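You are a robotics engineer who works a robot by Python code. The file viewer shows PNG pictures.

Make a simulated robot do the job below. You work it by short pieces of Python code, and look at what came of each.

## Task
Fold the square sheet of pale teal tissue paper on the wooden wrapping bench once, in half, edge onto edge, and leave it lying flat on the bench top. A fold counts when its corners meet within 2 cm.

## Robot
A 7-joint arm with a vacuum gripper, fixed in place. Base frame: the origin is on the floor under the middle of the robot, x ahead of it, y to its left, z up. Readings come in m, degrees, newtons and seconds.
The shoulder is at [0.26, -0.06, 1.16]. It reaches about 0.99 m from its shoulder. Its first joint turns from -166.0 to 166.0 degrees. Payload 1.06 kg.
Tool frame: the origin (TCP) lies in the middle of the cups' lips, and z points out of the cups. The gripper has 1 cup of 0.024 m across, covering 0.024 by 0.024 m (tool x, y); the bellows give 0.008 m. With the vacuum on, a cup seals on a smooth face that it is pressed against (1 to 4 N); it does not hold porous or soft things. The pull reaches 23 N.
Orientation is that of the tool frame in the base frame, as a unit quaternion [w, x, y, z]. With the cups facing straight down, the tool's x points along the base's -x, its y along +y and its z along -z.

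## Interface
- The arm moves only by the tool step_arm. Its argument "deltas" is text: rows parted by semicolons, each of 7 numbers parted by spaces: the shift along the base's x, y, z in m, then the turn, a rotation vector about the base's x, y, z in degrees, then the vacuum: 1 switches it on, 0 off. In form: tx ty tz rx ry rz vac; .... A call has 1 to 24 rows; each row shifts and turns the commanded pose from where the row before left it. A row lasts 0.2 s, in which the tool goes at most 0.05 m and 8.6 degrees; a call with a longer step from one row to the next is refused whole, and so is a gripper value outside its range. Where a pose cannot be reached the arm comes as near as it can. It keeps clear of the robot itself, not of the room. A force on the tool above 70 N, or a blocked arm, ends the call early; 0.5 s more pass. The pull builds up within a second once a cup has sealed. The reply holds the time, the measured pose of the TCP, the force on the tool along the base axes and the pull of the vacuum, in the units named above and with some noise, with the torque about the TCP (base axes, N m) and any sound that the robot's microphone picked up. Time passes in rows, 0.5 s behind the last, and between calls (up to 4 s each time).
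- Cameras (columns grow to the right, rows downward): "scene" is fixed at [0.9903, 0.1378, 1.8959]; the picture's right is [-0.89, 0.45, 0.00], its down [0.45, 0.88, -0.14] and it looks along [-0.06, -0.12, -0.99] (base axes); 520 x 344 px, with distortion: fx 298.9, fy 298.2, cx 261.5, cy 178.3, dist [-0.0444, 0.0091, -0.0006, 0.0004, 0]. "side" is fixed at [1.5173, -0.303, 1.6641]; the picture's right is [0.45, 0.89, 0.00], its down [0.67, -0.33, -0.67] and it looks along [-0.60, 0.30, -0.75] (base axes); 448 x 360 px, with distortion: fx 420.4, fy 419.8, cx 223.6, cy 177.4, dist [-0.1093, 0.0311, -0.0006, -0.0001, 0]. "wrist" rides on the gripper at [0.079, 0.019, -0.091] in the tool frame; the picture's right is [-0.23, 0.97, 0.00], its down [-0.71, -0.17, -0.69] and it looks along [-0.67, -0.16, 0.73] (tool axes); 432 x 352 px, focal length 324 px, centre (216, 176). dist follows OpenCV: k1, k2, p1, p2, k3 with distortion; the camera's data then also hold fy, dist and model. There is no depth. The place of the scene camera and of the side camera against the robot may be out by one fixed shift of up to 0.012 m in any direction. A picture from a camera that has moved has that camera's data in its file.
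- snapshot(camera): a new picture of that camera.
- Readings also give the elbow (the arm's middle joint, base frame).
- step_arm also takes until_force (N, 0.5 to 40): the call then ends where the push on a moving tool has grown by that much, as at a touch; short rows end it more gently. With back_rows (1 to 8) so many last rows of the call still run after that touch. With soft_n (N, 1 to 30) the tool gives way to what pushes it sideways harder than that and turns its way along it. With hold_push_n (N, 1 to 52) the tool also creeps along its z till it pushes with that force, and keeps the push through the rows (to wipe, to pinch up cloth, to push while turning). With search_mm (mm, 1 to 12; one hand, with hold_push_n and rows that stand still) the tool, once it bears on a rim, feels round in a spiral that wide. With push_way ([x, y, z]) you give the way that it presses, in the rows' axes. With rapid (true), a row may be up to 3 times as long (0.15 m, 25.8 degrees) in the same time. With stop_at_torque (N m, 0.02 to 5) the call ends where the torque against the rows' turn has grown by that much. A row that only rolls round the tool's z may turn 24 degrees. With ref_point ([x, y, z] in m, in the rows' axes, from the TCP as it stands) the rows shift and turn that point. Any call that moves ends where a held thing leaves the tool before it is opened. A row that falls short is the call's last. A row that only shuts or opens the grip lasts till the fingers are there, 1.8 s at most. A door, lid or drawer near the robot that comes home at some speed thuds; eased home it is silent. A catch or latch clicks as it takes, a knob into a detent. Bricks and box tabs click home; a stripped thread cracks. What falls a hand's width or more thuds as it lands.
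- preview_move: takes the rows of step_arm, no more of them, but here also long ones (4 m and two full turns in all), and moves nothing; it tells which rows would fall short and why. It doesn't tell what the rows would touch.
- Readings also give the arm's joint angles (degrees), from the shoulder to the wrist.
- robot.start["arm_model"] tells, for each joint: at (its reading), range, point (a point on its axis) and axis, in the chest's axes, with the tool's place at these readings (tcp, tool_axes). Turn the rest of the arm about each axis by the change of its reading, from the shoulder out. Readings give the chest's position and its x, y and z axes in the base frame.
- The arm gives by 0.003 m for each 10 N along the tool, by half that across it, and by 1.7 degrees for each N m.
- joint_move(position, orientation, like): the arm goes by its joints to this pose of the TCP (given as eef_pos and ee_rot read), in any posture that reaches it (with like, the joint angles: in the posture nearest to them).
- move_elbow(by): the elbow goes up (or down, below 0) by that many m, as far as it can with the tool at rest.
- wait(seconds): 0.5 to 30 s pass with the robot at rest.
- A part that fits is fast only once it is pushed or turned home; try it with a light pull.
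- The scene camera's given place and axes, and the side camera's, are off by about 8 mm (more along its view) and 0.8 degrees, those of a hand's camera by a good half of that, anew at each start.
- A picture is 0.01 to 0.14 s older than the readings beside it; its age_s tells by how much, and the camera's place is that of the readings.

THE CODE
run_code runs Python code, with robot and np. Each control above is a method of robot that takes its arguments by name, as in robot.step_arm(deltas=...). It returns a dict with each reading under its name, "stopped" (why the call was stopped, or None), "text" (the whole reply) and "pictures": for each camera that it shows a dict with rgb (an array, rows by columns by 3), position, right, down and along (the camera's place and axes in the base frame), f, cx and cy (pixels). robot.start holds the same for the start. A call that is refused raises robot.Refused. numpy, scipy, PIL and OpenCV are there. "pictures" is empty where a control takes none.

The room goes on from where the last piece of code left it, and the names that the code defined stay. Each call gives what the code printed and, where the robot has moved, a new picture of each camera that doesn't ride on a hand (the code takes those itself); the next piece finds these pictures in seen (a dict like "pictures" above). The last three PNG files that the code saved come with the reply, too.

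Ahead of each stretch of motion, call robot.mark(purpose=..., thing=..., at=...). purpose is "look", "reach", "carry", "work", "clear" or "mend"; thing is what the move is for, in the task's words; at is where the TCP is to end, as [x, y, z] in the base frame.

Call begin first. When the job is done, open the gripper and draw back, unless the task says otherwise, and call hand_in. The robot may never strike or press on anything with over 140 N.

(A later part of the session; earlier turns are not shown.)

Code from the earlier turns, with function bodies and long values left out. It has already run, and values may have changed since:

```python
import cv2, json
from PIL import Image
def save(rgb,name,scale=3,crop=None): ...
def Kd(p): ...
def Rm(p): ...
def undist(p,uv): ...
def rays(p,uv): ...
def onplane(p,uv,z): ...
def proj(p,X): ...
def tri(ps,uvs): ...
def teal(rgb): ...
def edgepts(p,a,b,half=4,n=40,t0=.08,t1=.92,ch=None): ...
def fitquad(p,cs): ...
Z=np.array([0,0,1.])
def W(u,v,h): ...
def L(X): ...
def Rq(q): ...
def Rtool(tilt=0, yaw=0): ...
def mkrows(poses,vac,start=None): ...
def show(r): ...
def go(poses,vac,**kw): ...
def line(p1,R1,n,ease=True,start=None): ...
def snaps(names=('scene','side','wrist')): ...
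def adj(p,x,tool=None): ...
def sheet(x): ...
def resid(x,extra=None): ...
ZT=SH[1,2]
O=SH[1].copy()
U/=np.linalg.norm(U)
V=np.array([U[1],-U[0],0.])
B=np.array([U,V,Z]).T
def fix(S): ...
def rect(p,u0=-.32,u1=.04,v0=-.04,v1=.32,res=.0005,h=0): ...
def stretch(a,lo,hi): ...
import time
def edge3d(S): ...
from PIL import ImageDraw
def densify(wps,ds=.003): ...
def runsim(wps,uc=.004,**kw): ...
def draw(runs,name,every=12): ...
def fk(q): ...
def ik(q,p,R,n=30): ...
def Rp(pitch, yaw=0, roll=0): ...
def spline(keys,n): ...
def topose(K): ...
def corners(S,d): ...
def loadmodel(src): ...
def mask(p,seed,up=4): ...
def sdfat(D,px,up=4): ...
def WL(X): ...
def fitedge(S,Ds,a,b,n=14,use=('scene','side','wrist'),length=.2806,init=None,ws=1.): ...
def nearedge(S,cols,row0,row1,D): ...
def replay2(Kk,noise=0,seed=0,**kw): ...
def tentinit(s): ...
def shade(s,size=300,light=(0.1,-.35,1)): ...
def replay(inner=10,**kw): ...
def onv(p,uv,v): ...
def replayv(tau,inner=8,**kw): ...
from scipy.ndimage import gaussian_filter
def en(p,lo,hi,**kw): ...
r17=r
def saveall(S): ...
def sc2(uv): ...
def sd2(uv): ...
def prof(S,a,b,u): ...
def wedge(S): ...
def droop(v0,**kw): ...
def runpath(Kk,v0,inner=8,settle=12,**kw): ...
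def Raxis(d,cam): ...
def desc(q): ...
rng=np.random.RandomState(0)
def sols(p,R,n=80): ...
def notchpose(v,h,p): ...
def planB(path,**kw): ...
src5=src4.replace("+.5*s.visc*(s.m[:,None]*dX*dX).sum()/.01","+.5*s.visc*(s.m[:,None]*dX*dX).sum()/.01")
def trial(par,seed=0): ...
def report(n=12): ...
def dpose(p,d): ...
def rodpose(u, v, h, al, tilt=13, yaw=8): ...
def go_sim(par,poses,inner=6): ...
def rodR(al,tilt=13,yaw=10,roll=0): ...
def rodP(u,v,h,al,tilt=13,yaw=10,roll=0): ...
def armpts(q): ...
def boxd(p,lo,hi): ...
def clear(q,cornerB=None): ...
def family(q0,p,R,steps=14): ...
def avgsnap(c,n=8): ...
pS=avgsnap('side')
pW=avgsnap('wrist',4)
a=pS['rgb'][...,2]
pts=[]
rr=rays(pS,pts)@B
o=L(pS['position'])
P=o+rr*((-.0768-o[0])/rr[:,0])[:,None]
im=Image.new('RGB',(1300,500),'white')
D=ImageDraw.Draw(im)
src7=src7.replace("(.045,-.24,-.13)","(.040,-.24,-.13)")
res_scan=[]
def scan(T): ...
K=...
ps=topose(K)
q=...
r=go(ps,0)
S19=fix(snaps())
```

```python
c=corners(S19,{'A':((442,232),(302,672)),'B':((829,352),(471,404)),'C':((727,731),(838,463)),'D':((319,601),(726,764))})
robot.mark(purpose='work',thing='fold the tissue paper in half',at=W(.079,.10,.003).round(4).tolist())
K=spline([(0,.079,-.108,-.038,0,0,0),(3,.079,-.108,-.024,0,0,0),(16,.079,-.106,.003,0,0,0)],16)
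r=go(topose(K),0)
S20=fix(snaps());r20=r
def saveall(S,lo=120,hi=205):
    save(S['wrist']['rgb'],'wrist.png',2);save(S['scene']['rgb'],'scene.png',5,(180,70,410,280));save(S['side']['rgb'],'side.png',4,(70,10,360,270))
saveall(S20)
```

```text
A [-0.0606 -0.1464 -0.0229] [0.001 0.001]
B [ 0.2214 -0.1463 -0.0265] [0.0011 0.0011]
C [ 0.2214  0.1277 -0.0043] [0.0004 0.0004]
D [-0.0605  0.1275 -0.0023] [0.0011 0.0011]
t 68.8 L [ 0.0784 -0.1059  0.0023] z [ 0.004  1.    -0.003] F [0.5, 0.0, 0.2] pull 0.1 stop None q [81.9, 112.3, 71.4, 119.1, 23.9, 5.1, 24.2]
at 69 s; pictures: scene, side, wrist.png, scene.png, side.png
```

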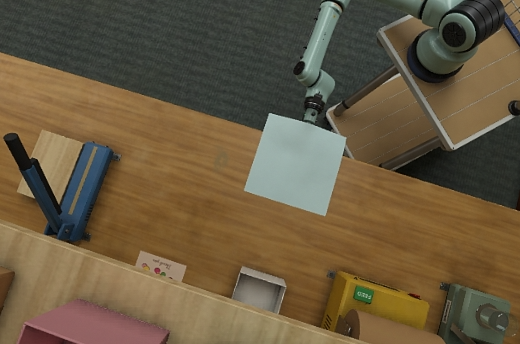

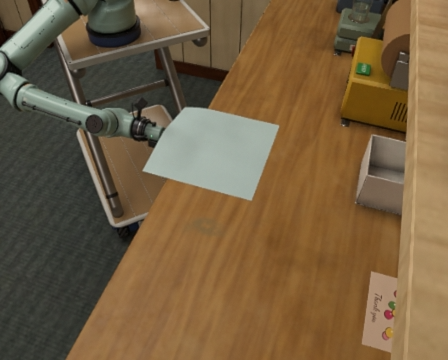

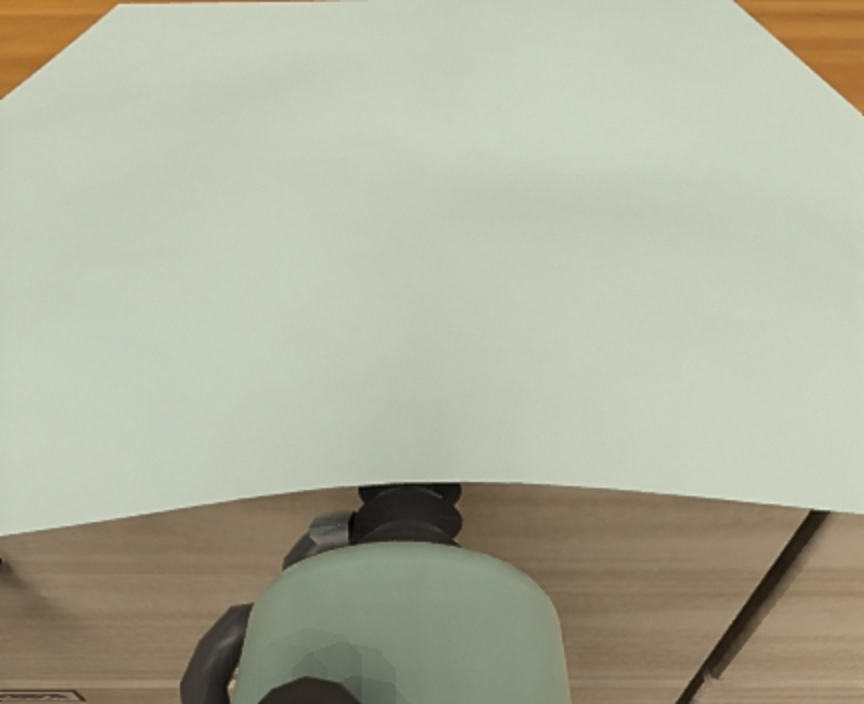

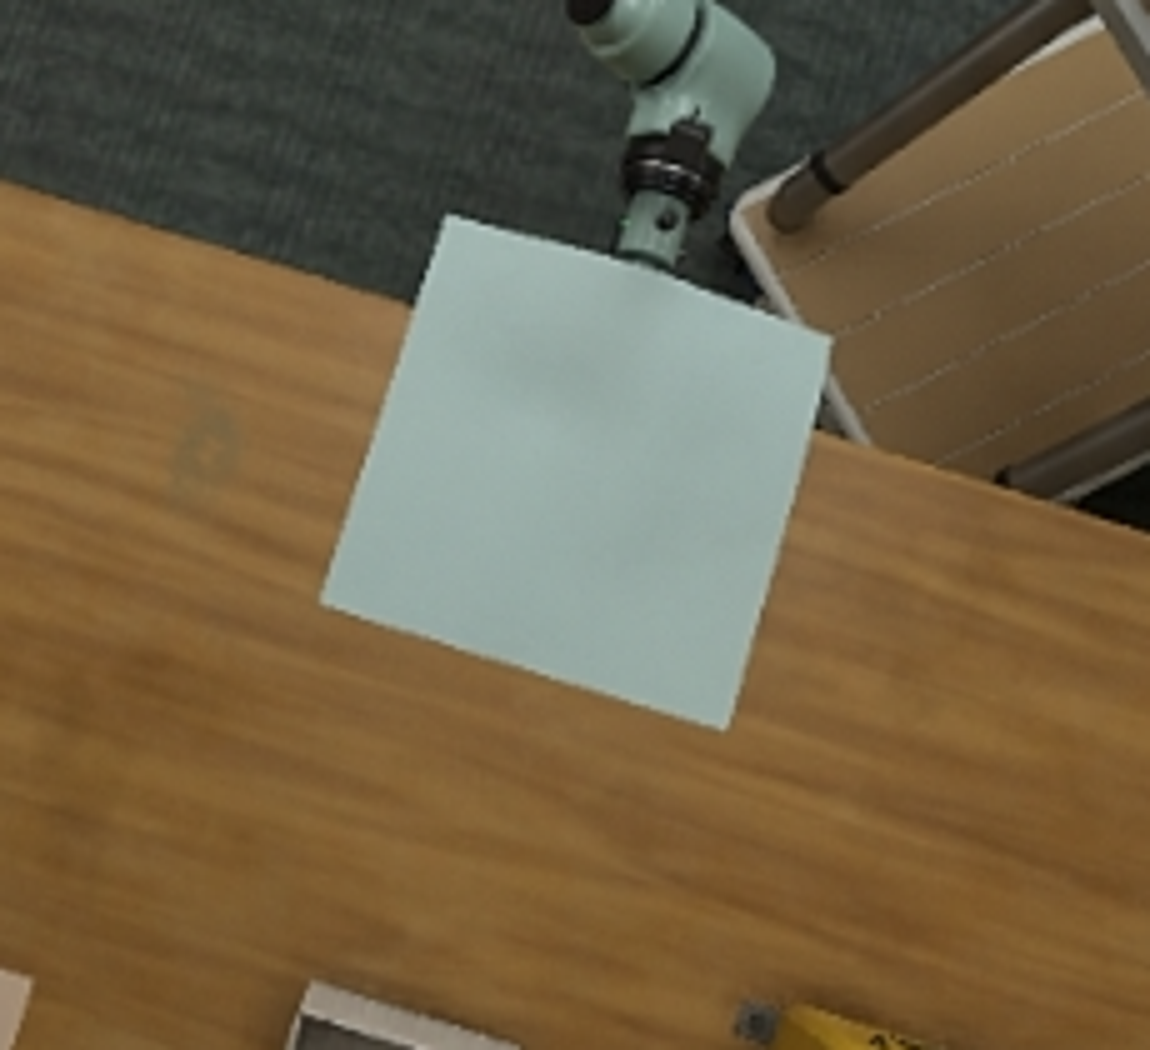

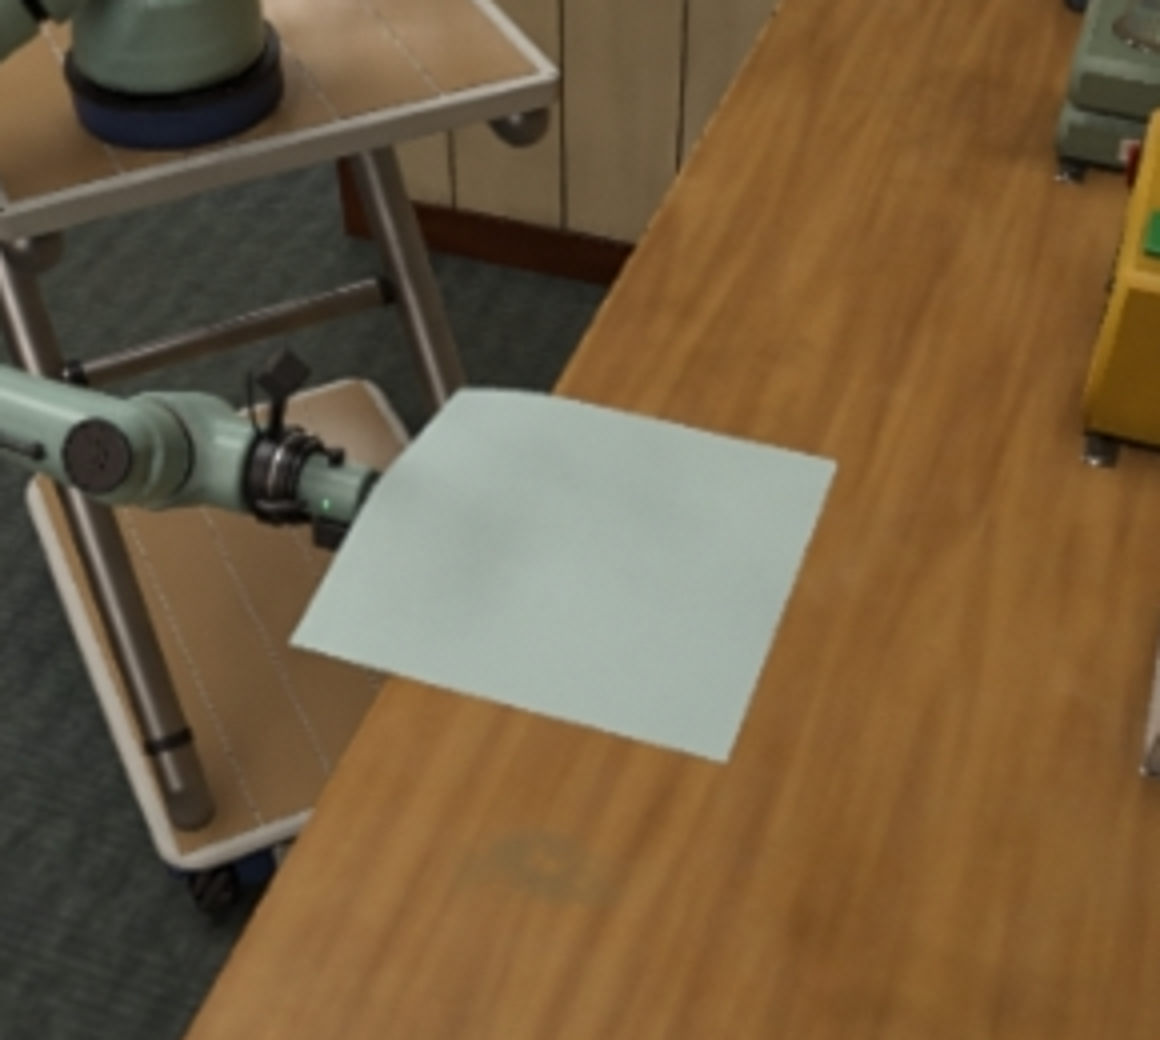

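```python
c=corners(S20,{'A':((446,213),(288,645)),'B':((833,338),(458,389)),'C':((727,731),(838,463)),'D':((319,601),(726,764))})
A20={k:avgsnap(k,6) for k in('side','scene','wrist')}
kw=dict(u0=-.08,u1=.24,v0=-.17,v1=.15,res=.0005)
def rect(p,u0=-.32,u1=.04,v0=-.04,v1=.32,res=.0005,h=0):
    us=np.arange(u0,u1,res);vs=np.arange(v0,v1,res)
    uu,vv=np.meshgrid(us,vs[::-1]);X=O+uu[...,None]*U+vv[...,None]*V+h*Z
    px=proj(p,X.reshape(-1,3)).reshape(uu.shape+(2,)).astype(np.float32)
    return cv2.remap(np.asarray(p['rgb']).astype(np.float32),px[...,0],px[...,1],cv2.INTER_CUBIC)
def ratio(p,q,**kw):
    a=gaussian_filter(rect(p,**kw).mean(2),4);b=gaussian_filter(rect(q,**kw).mean(2),4);r=a/b;r/=np.median(r[100:200,100:500])
    return np.clip((r-.93)/.11*255,0,255).astype(np.uint8)
Image.fromarray(np.vstack([np.hstack([en(A20['side'],158,190,**kw),en(A20['scene'],158,190,**kw)]),np.hstack([ratio(A20['side'],S19['side'],**kw),ratio(A20['scene'],S19['scene'],**kw)])])).save('a.png')
save(stretch(gaussian_filter(A20['wrist']['rgb'].mean(2),1),186,208),'b.png',3)
Ds20=mask(A20['scene'],(295,165))
print((nearedge(A20,range(5,430,20),225,290,Ds20).T*1000).round(1))
```

```text
A [-0.0601 -0.1528 -0.0008] [0.0008 0.0008]
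B [ 0.2185 -0.1533 -0.0127] [0.0002 0.0002]
C [ 0.2214  0.1277 -0.0043] [0.0004 0.0004]
D [-0.0605  0.1275 -0.0023] [0.0011 0.0011]
[[ 129.9  119.4  113.9  110.7  105.2   99.7   94.2   89.2   83.9   78.9
    73.9   69.    64.    59.    54.    48.8   44.    38.9   33.4   28.9
    22.7   20. ]
 [-152.5 -147.5 -148.  -152.3 -151.9 -151.9 -152.  -151.3 -151.7 -151.5
  -152.2 -151.  -150.8 -151.  -151.4 -151.3 -151.8 -151.6 -151.2 -152.1
  -151.5 -148.6]
 [   4.5   21.5   22.2   12.1   13.3   14.7   16.6   16.8   18.7   19.3
    20.7   19.4   18.6   18.4   17.8   16.6   16.9   16.7   15.5   16.
    13.7   22.3]]
at 69 s; pictures: a.png, b.png
```

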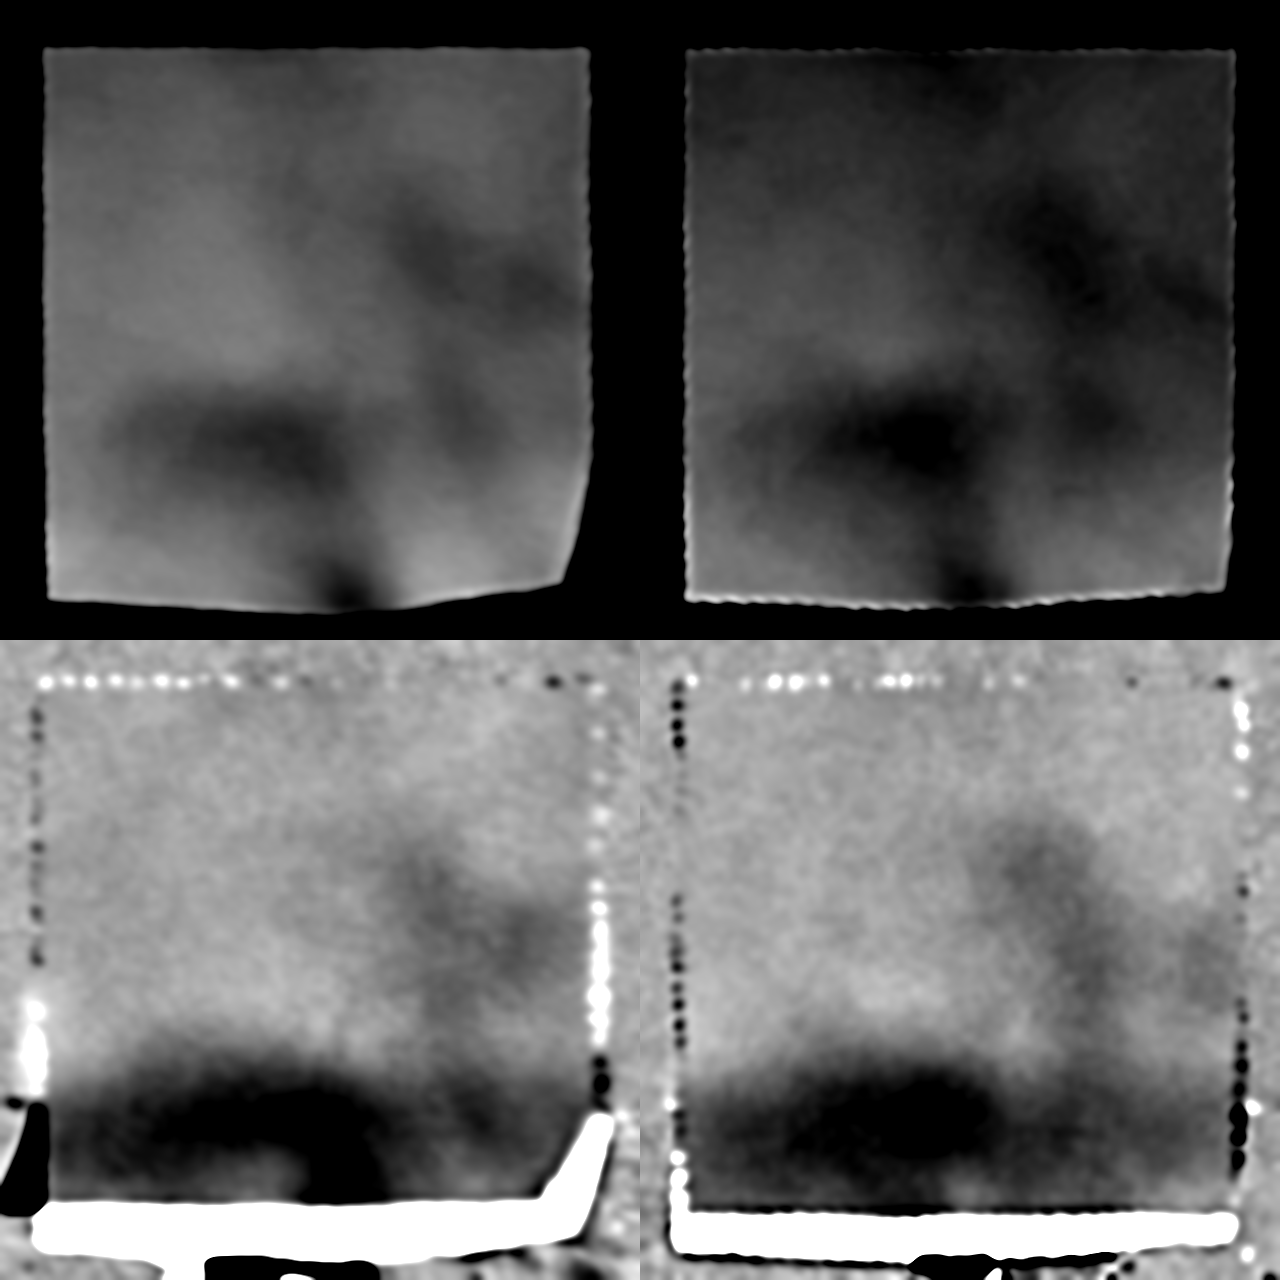

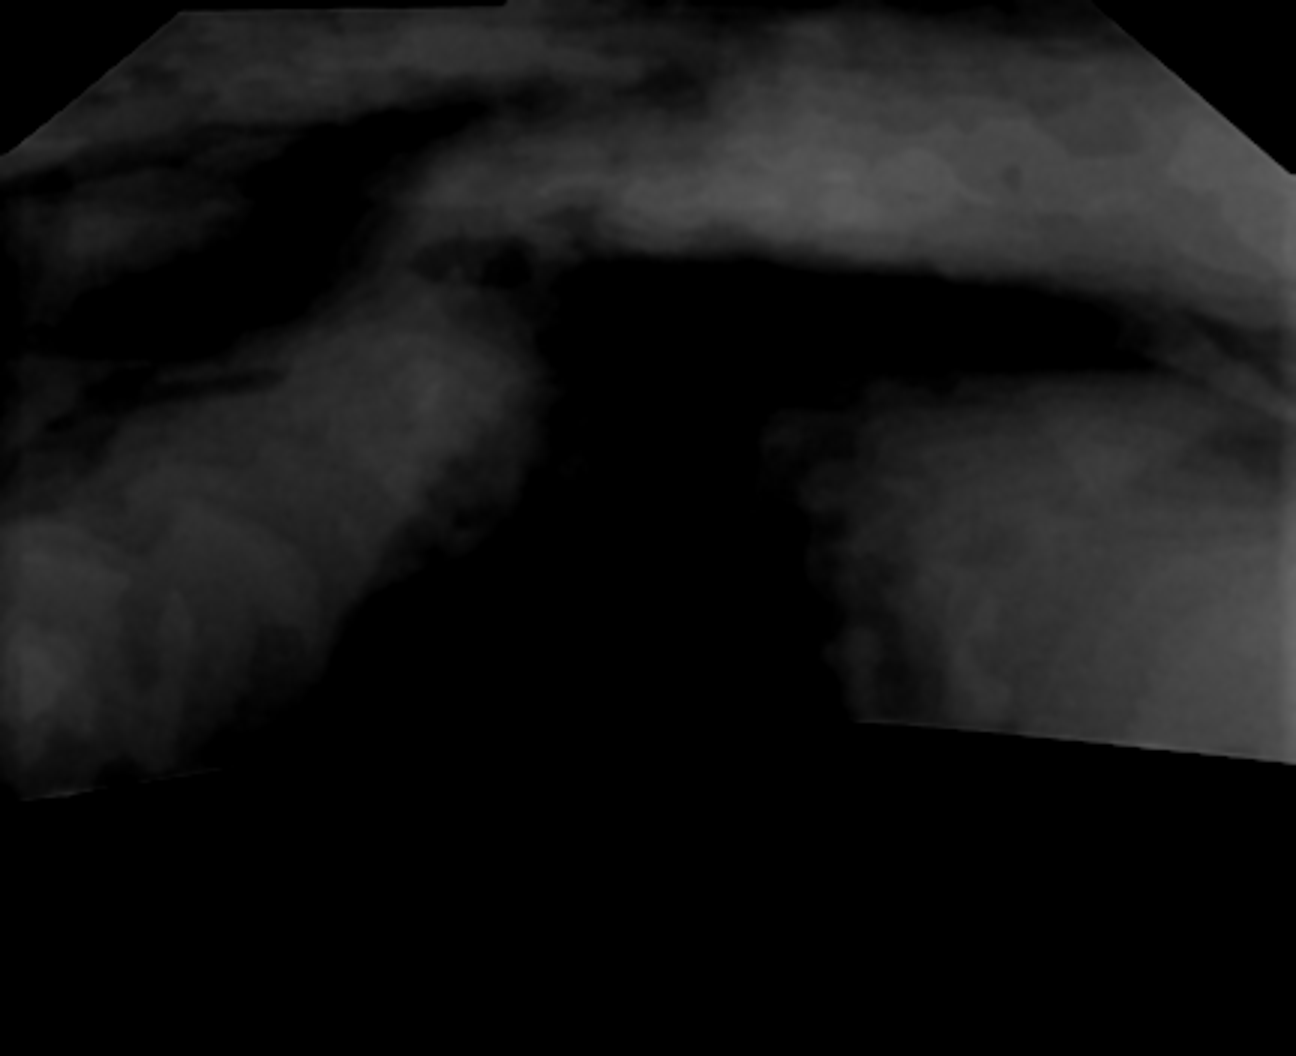

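```python
src8=src7.replace("np.arange(0,.0631,.0035))","np.r_[0,.001,.002,np.arange(.0035,.0771,.0035)])")
mysheet=loadmodel(src8)
def runN(par,path,ds=.0025,inner=6,wall=.134):
    s=mysheet.Sheet(**par);s.wall=wall;hist=[]
    P=densify(path,ds)
    for i in range(8): s.step(mysheet.pose(0,-.3,-.1,0),inner=6,outer=2)
    s.pose=None
    for j,p in enumerate(P):
        s.step(mysheet.pose(.004,*p),outer=2,inner=inner);hist.append((p,s.X.copy(),s.cons[2][1].sum()/.0784))
    return s,hist
pathN=[(-.104,-.035,0),(-.104,-.005,3),notchpose(-.148,.036,12),notchpose(-.125,.037,13),notchpose(-.10,.04,16),notchpose(-.088,.06,32),notchpose(-.075,.085,50),notchpose(-.06,.11,58)]
V4=[dict(N=7,alt=1,law='cub',kd=1.,ks=1e5,mub=.2,muf=.8,ve=-.084,ell=.074),dict(N=8,alt=0,law='cub',kd=1.,ks=1e5,mub=.2,muf=.8,ve=-.084,ell=.075),dict(N=8,alt=0,law='sin',kd=1.,ks=1e4,mub=.2,muf=.8,ve=-.088,ell=.062),dict(N=8,alt=4,law='sin',kd=1.,ks=1e4,mub=.2,muf=.8,ve=-.088,ell=.062),dict(N=6,alt=6,law='sin',kd=1.,ks=1e4,mub=.2,muf=.8,ve=-.088,ell=.066),dict(N=8,alt=1,law='sin',kd=2.,ks=1e4,mub=.2,muf=.8,ve=-.088,ell=.062)]
runs=[];t=time.time()
for par in V4:
    s,h=runN(par,pathN);runs.append((str(par),s,h));print(round(time.time()-t),np.round([x[2] for x in h[::5]],1))
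draw(runs,'a.png',10)
```

```text
11 [0.  0.  0.  0.  0.  0.2 3.9 0.7 0.8 0.  1.1 1.3 1.5 1.8]
21 [0.  0.  0.  0.  0.  0.2 3.3 1.7 1.3 1.1 0.7 0.6 0.5 0.3]
30 [0.  0.  0.  0.  0.  0.  0.9 0.7 0.6 0.6 0.6 0.6 0.5 0.5]
37 [0.  0.  0.  0.  0.  0.1 1.2 0.4 0.3 0.3 0.3 0.3 0.3 0.3]
42 [0.  0.  0.  0.  0.  0.  1.5 1.3 0.8 0.7 0.7 0.7 0.7 0.7]
49 [0.  0.  0.  0.  0.  0.  1.6 0.8 0.7 0.7 0.7 0.7 0.7 0.8]
at 69 s; pictures: a.png
```

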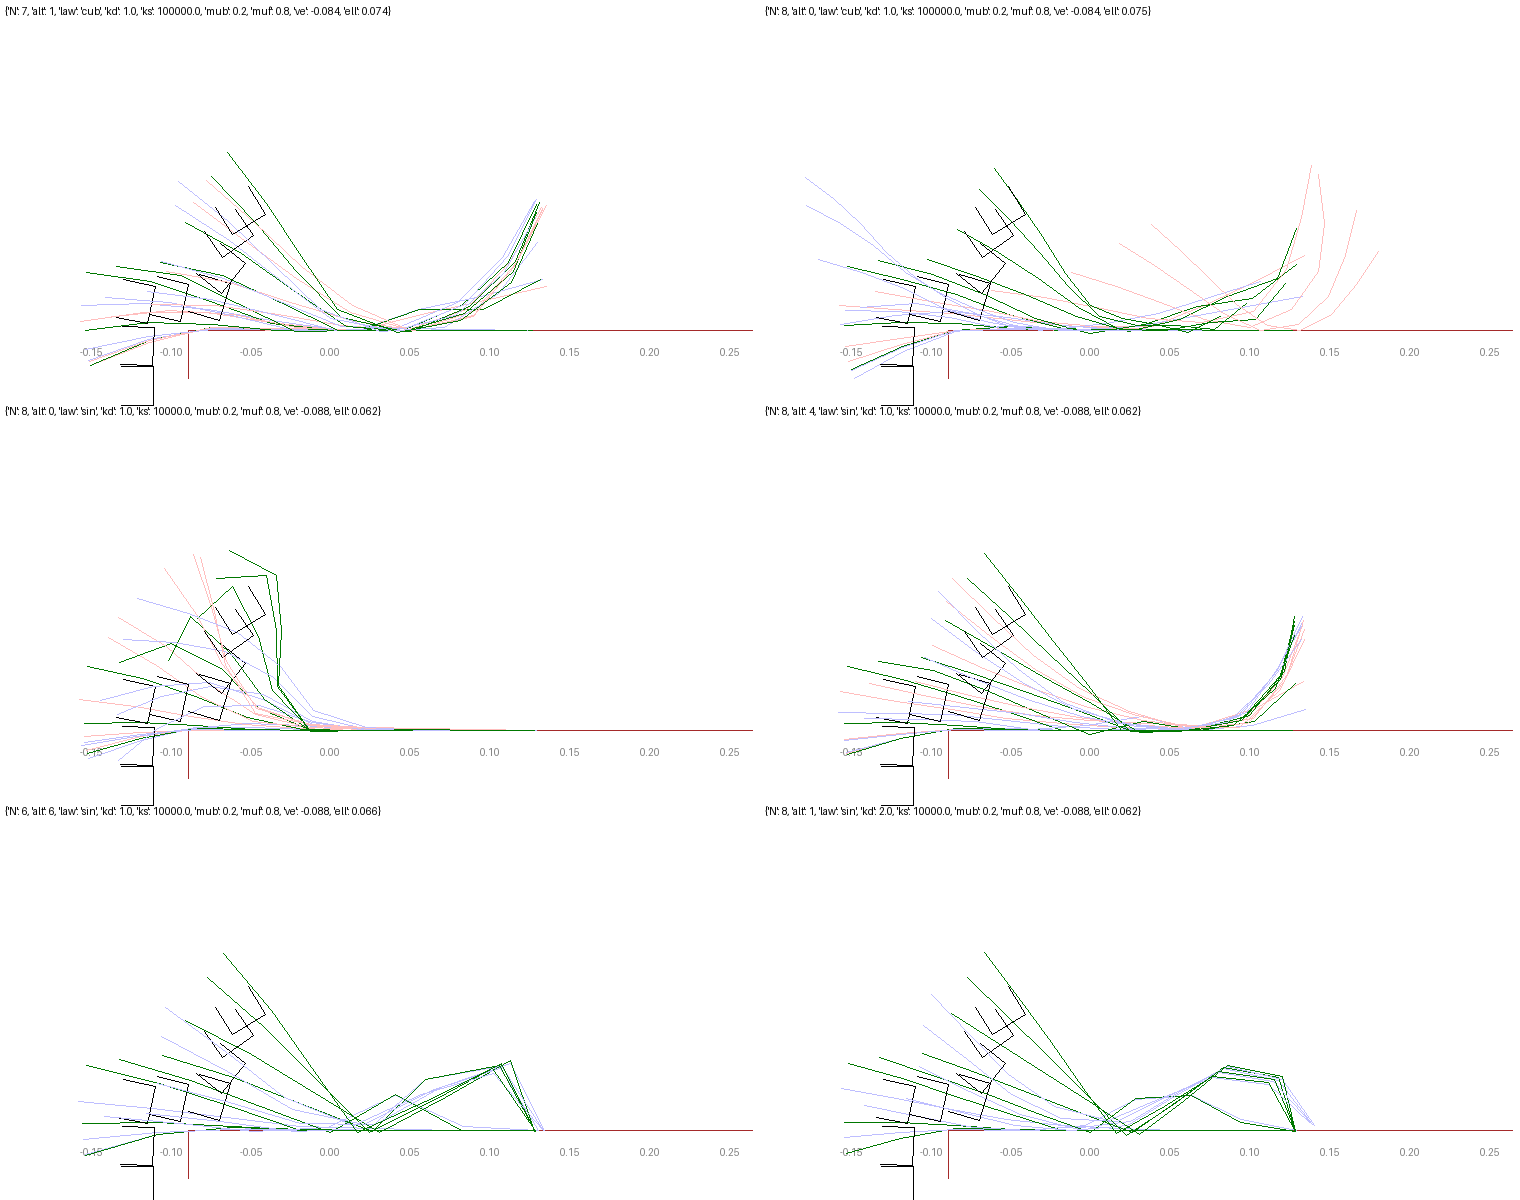

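```python
robot.mark(purpose='work',thing='slide the tissue paper up to the box as a stop',at=W(.08,.12,.031).round(4).tolist())
K=spline([(0,.079,-.106,.003,0,0,0),(3,.079,-.104,.018,11,0,0),(6,.079,-.095,.030,23,0,0),(9,.08,-.065,.031,27,0,0),(14,.08,.0,.031,27,0,0)],14)
ps=topose(K)
q=r20['joint angles']
for p,R in ps: q=ik(q,p,R);c=clear(q);print(c['bench'],c['cart'],end=' | ')
r=go(ps,0)
S21=fix(snaps());r21=r
def saveall(S):
    save(S['wrist']['rgb'],'wrist.png',2);save(S['scene']['rgb'],'scene.png',5,(180,90,410,310));save(S['side']['rgb'],'side.png',4,(120,10,410,270))
def sc2(uv): return np.array(uv)/5+[180,90]-.4
def sd2(uv): return np.array(uv)/4+[120,10]-.375
saveall(S21)
```

```text
(0.065, 'ej') (0.054, 'upper') | (0.066, 'ej') (0.066, 'upper') | (0.066, 'ej') (0.08, 'upper') | (0.066, 'ej') (0.096, 'upper') | (0.066, 'ej') (0.113, 'upper') | (0.064, 'ej') (0.125, 'upper') | (0.058, 'ej') (0.129, 'upper') | (0.049, 'ej') (0.131, 'upper') | (0.04, 'ej') (0.131, 'upper') | (0.03, 'ej') (0.131, 'upper') | (0.022, 'ej') (0.131, 'upper') | (0.016, 'ej') (0.13, 'upper') | (0.014, 'ej') (0.13, 'upper') | (0.014, 'ej') (0.13, 'upper') | t 72.3 L [0.0807 0.0015 0.0285] z [ 0.005  0.89  -0.456] F [-0.3, 0.0, -0.7] pull 0.0 stop None q [55.2, 88.3, 74.8, 113.6, 42.0, -17.7, 35.0]
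at 72 s; pictures: scene, side, wrist.png, scene.png, side.png
```

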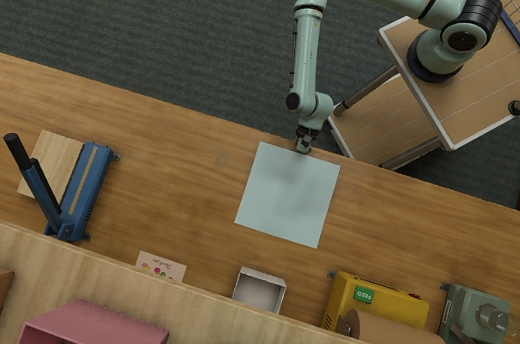

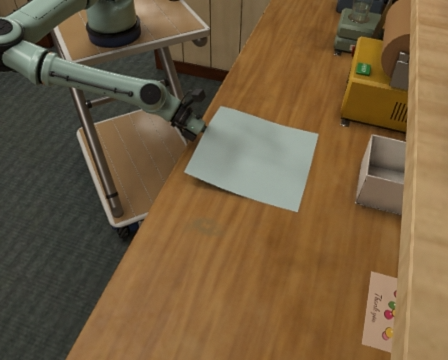

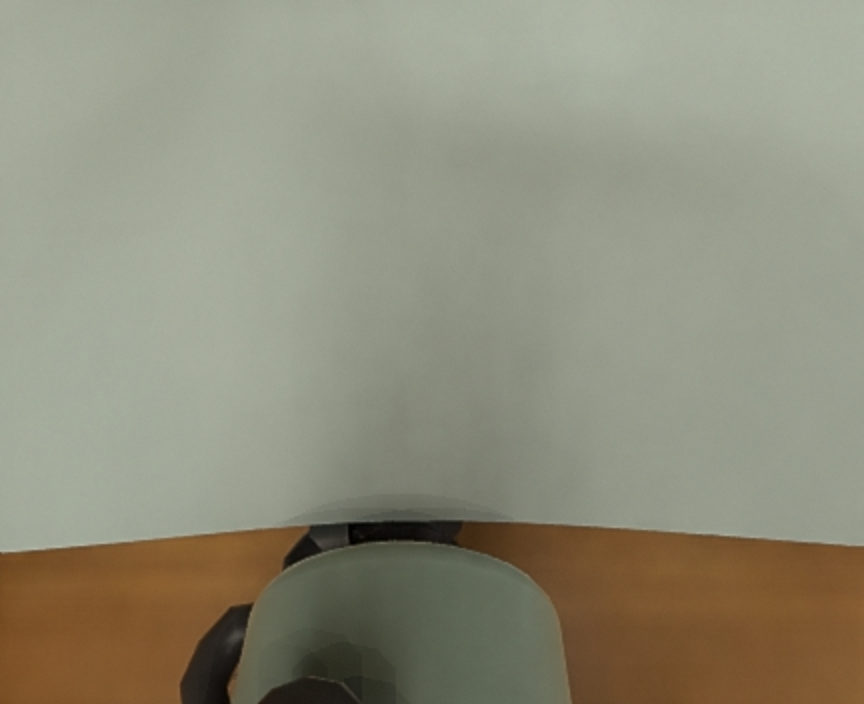

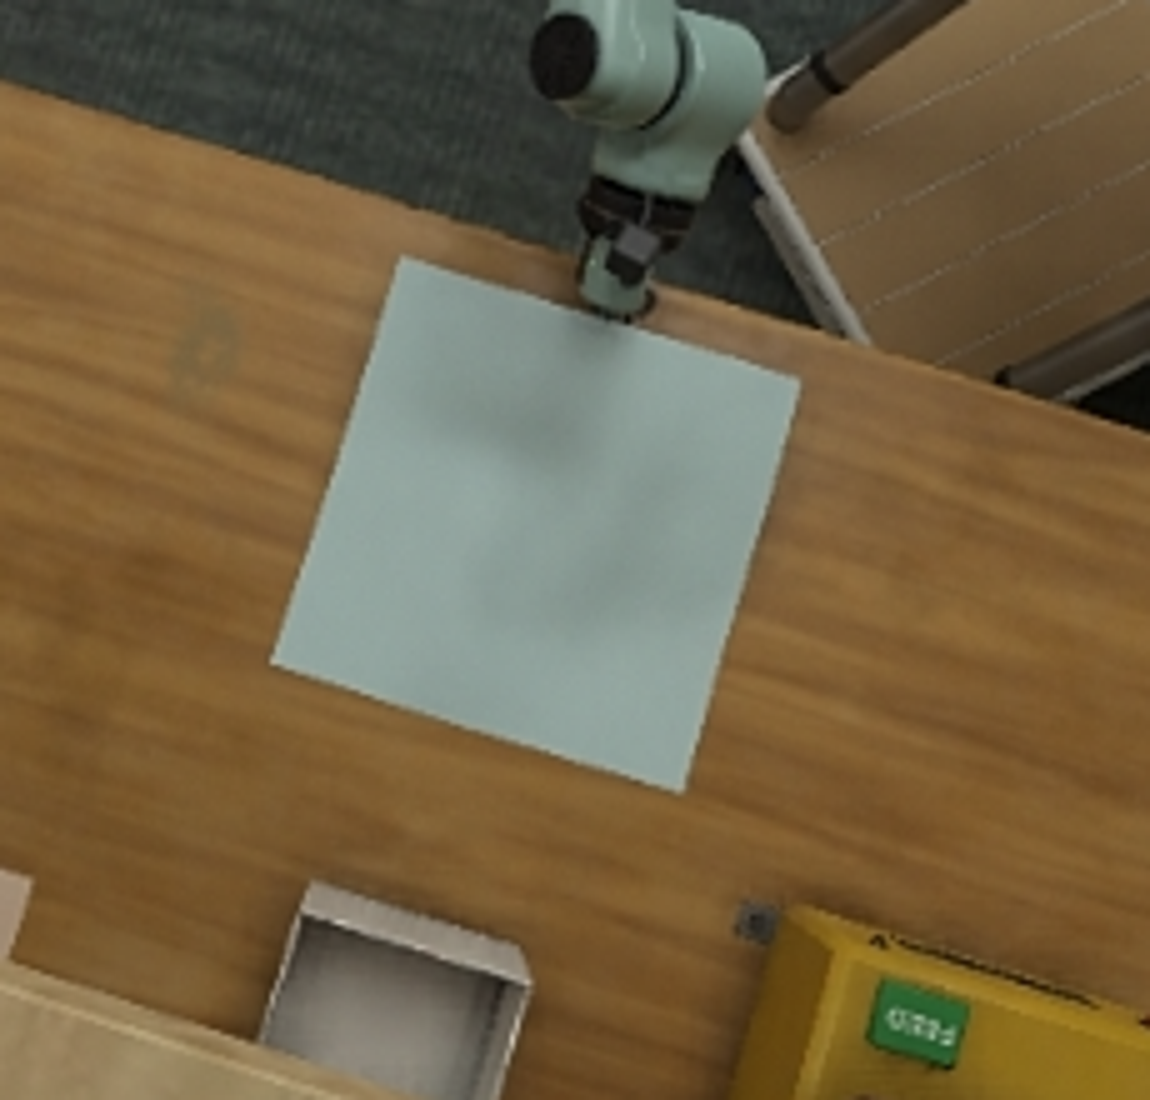

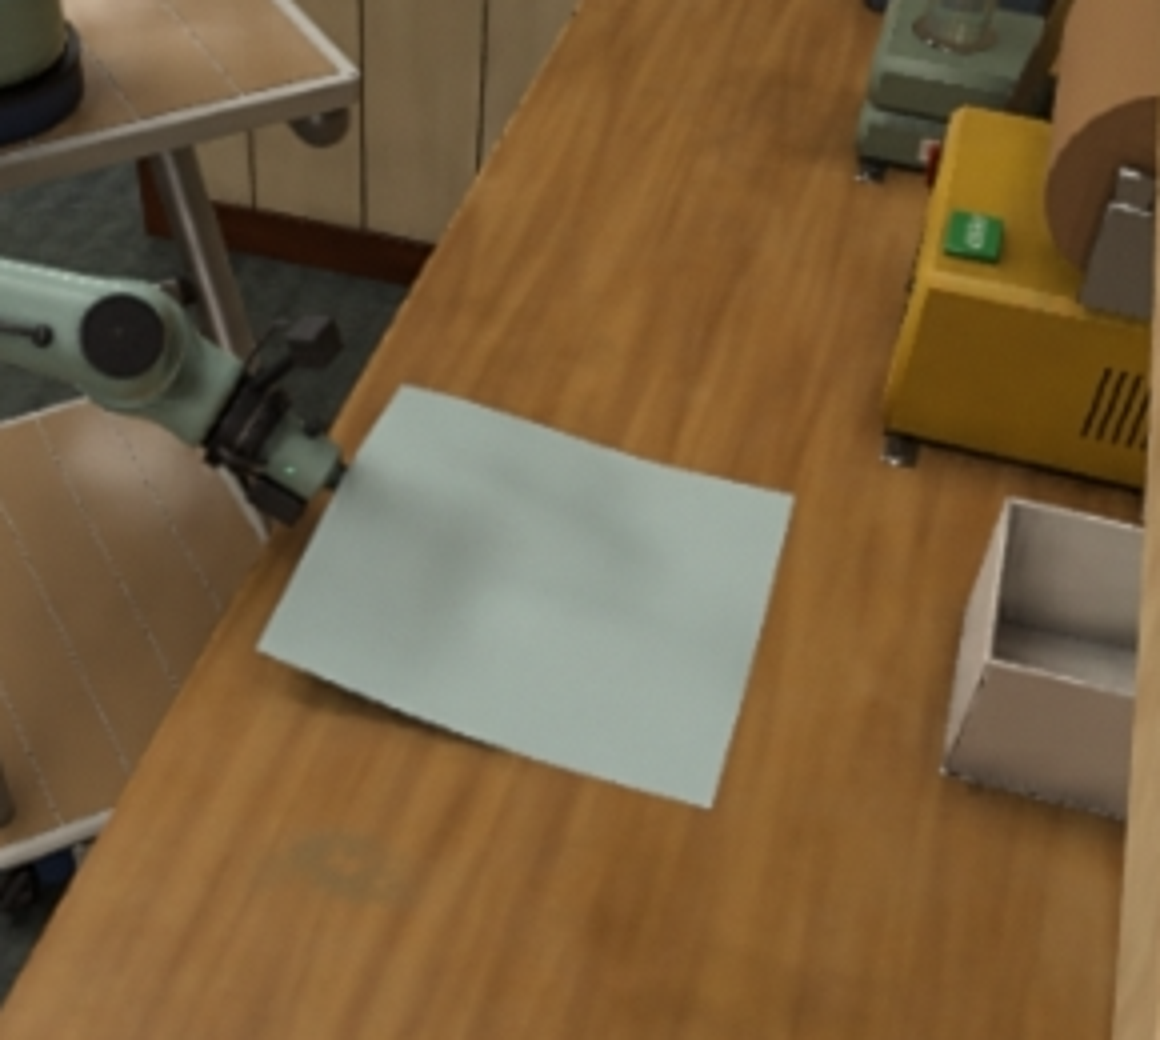

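```python
S=fix(snaps()); saveall(S)
import inspect
print(corners(S,{'A':((402,255),(257,650)),'B':((801,380),(403,385)),'C':((683,793),(794,496)),'D':((270,662),(711,809))}))
```

```text
A [-0.0559 -0.0404  0.0308] [0.0011 0.0011]
B [ 0.2174 -0.0423  0.0214] [0.0003 0.0003]
C [ 0.2231  0.2365 -0.0032] [0.0001 0.0001]
D [-0.0584  0.2373 -0.0014] [0.0005 0.0005]
{'A': array([-0.05586183, -0.04041263,  0.03075384]), 'B': array([ 0.21735252, -0.04228984,  0.02136148]), 'C': array([ 0.22308778,  0.23654215, -0.00323979]), 'D': array([-0.05837337,  0.23732002, -0.00138975])}
at 72 s; pictures: wrist.png, scene.png, side.png
```

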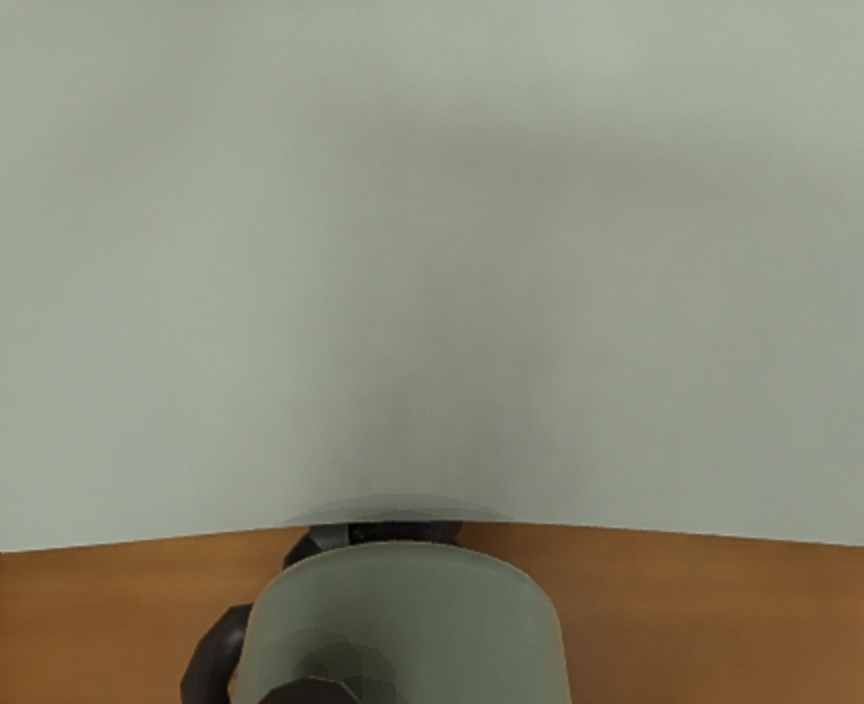

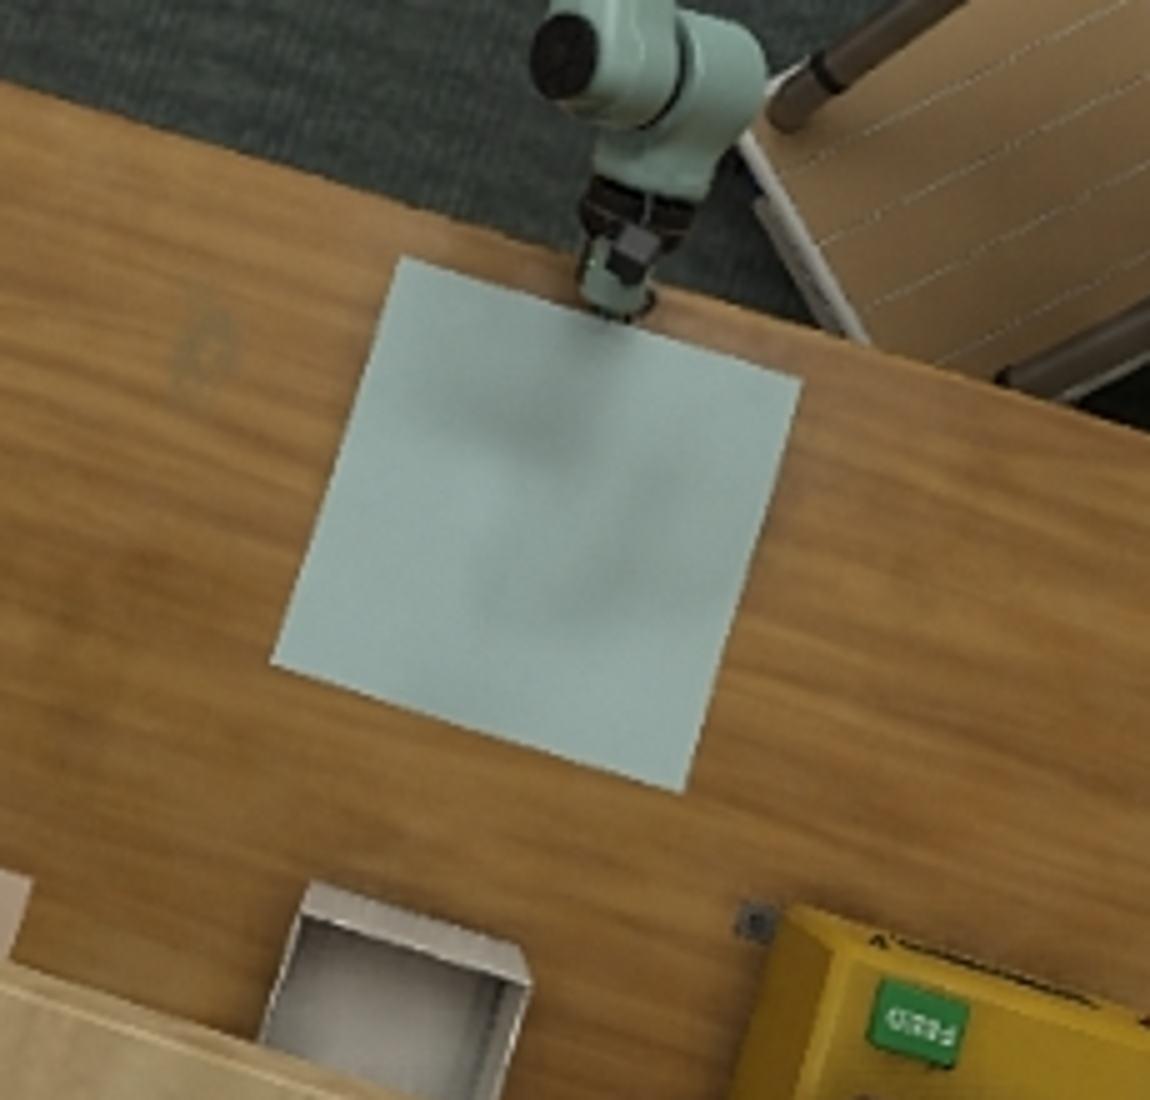

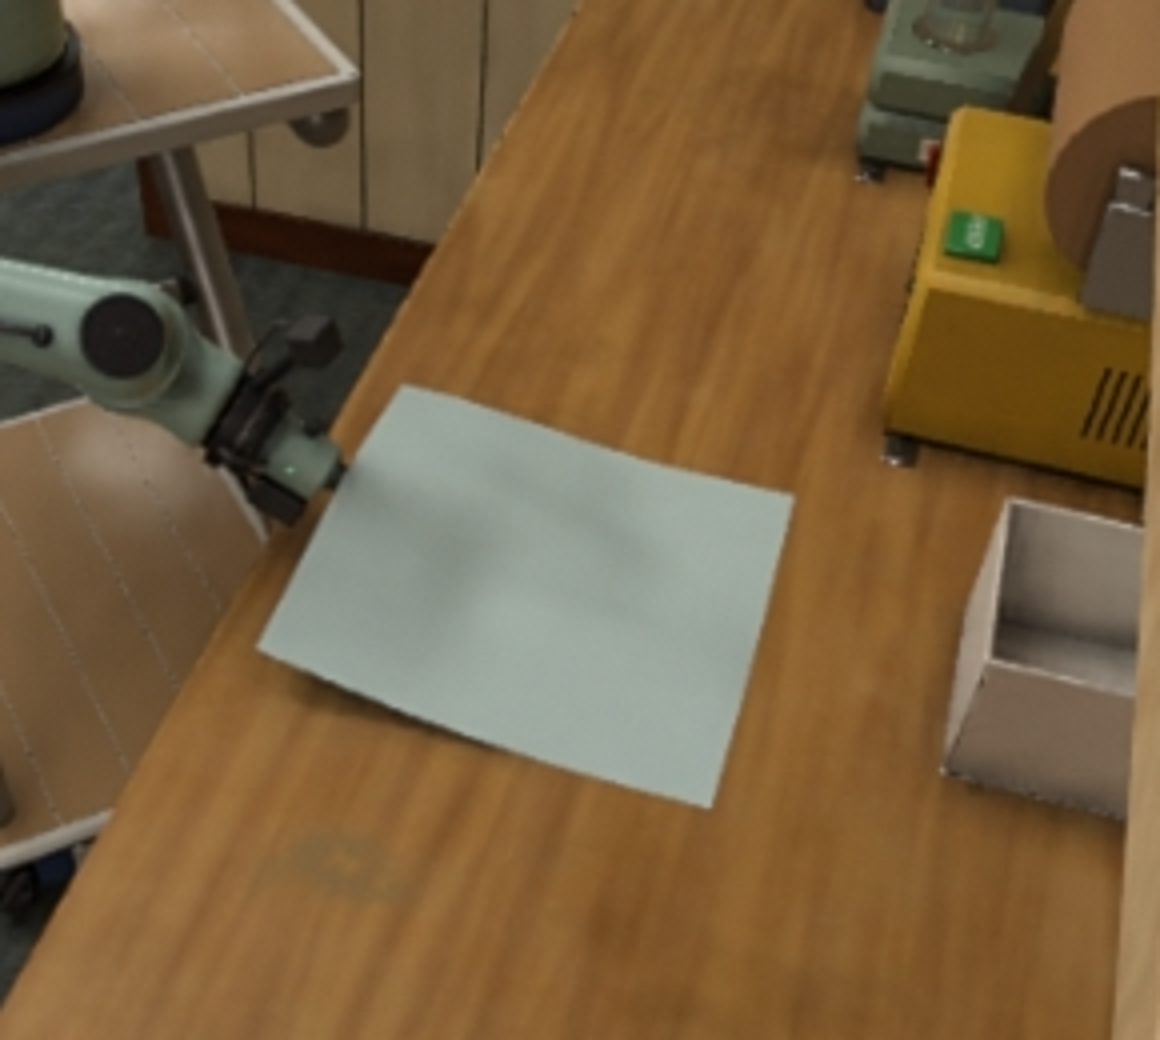

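```python
for px in ((311,883),(522,948)):
    print(L(onplane(S['scene'],sc2(px),ZT)).round(4))
print(L(onplane(S['side'],sd2((943,770)),ZT)).round(4))
corners(S,{'boxtopL':((301,914),(990,660)),'boxtopR':((532,985),(1010,499)),'boxbotL':((311,883),(943,770))})
q=np.array([55.2,88.3,74.8,113.6,42.0,-17.7,35.0])
```

```text
[[0.0108 0.363  0.    ]]
[[0.1519 0.361  0.    ]]
[[0.0128 0.3618 0.    ]]
boxtopL [0.0121 0.364  0.0977] [0.0005 0.0005]
boxtopR [0.1513 0.3628 0.0952] [0. 0.]
boxbotL [0.0108 0.362  0.0024] [0.0006 0.0006]
at 72 s; pictures: none, as the robot has not moved
```

```python
q=np.array([55.2,88.3,74.8,113.6,42.0,-17.7,35.0])
for v in (0.04,0.08,0.125,0.17):
    q=ik(q,W(0.081,v,0.031),Rp(27));print(v,q.round(0),clear(q))
robot.mark(purpose='work',thing='sheet of tissue paper',at=[float(x) for x in W(0.081,0.125,0.031)])
r=go(line(W(0.081,0.085,0.031),Rp(27),10),0)
S22=S=fix(snaps());saveall(S)
```

```text
0.04 [ 50.  89.  75. 109.  43. -18.  35.] {'bench': (0.014, 'ej'), 'cart': (0.129, 'upper'), 'box': (0.347, 'cam'), 'disp': (0.335, 'cam'), 'shelf': (0.343, 'cam')}
0.08 [ 44.  88.  75. 103.  44. -18.  36.] {'bench': (0.014, 'ej'), 'cart': (0.13, 'upper'), 'box': (0.308, 'cam'), 'disp': (0.303, 'cam'), 'shelf': (0.306, 'cam')}
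0.125 [ 38.  87.  74.  96.  46. -16.  36.] {'bench': (0.014, 'ej'), 'cart': (0.131, 'upper'), 'box': (0.263, 'cam'), 'disp': (0.27, 'cam'), 'shelf': (0.264, 'cam')}
0.17 [ 31.  86.  72.  88.  49. -13.  37.] {'bench': (0.014, 'ej'), 'cart': (0.133, 'upper'), 'box': (0.219, 'cam'), 'disp': (0.241, 'cam'), 'shelf': (0.225, 'cam')}
t 74.7 L [0.0796 0.0868 0.0292] z [ 0.005  0.89  -0.456] F [0.2, -0.6, -0.4] pull 0.1 stop None q [43.6, 87.9, 74.9, 102.5, 44.0, -17.3, 36.5]
at 75 s; pictures: scene, side, wrist.png, scene.png, side.png
```

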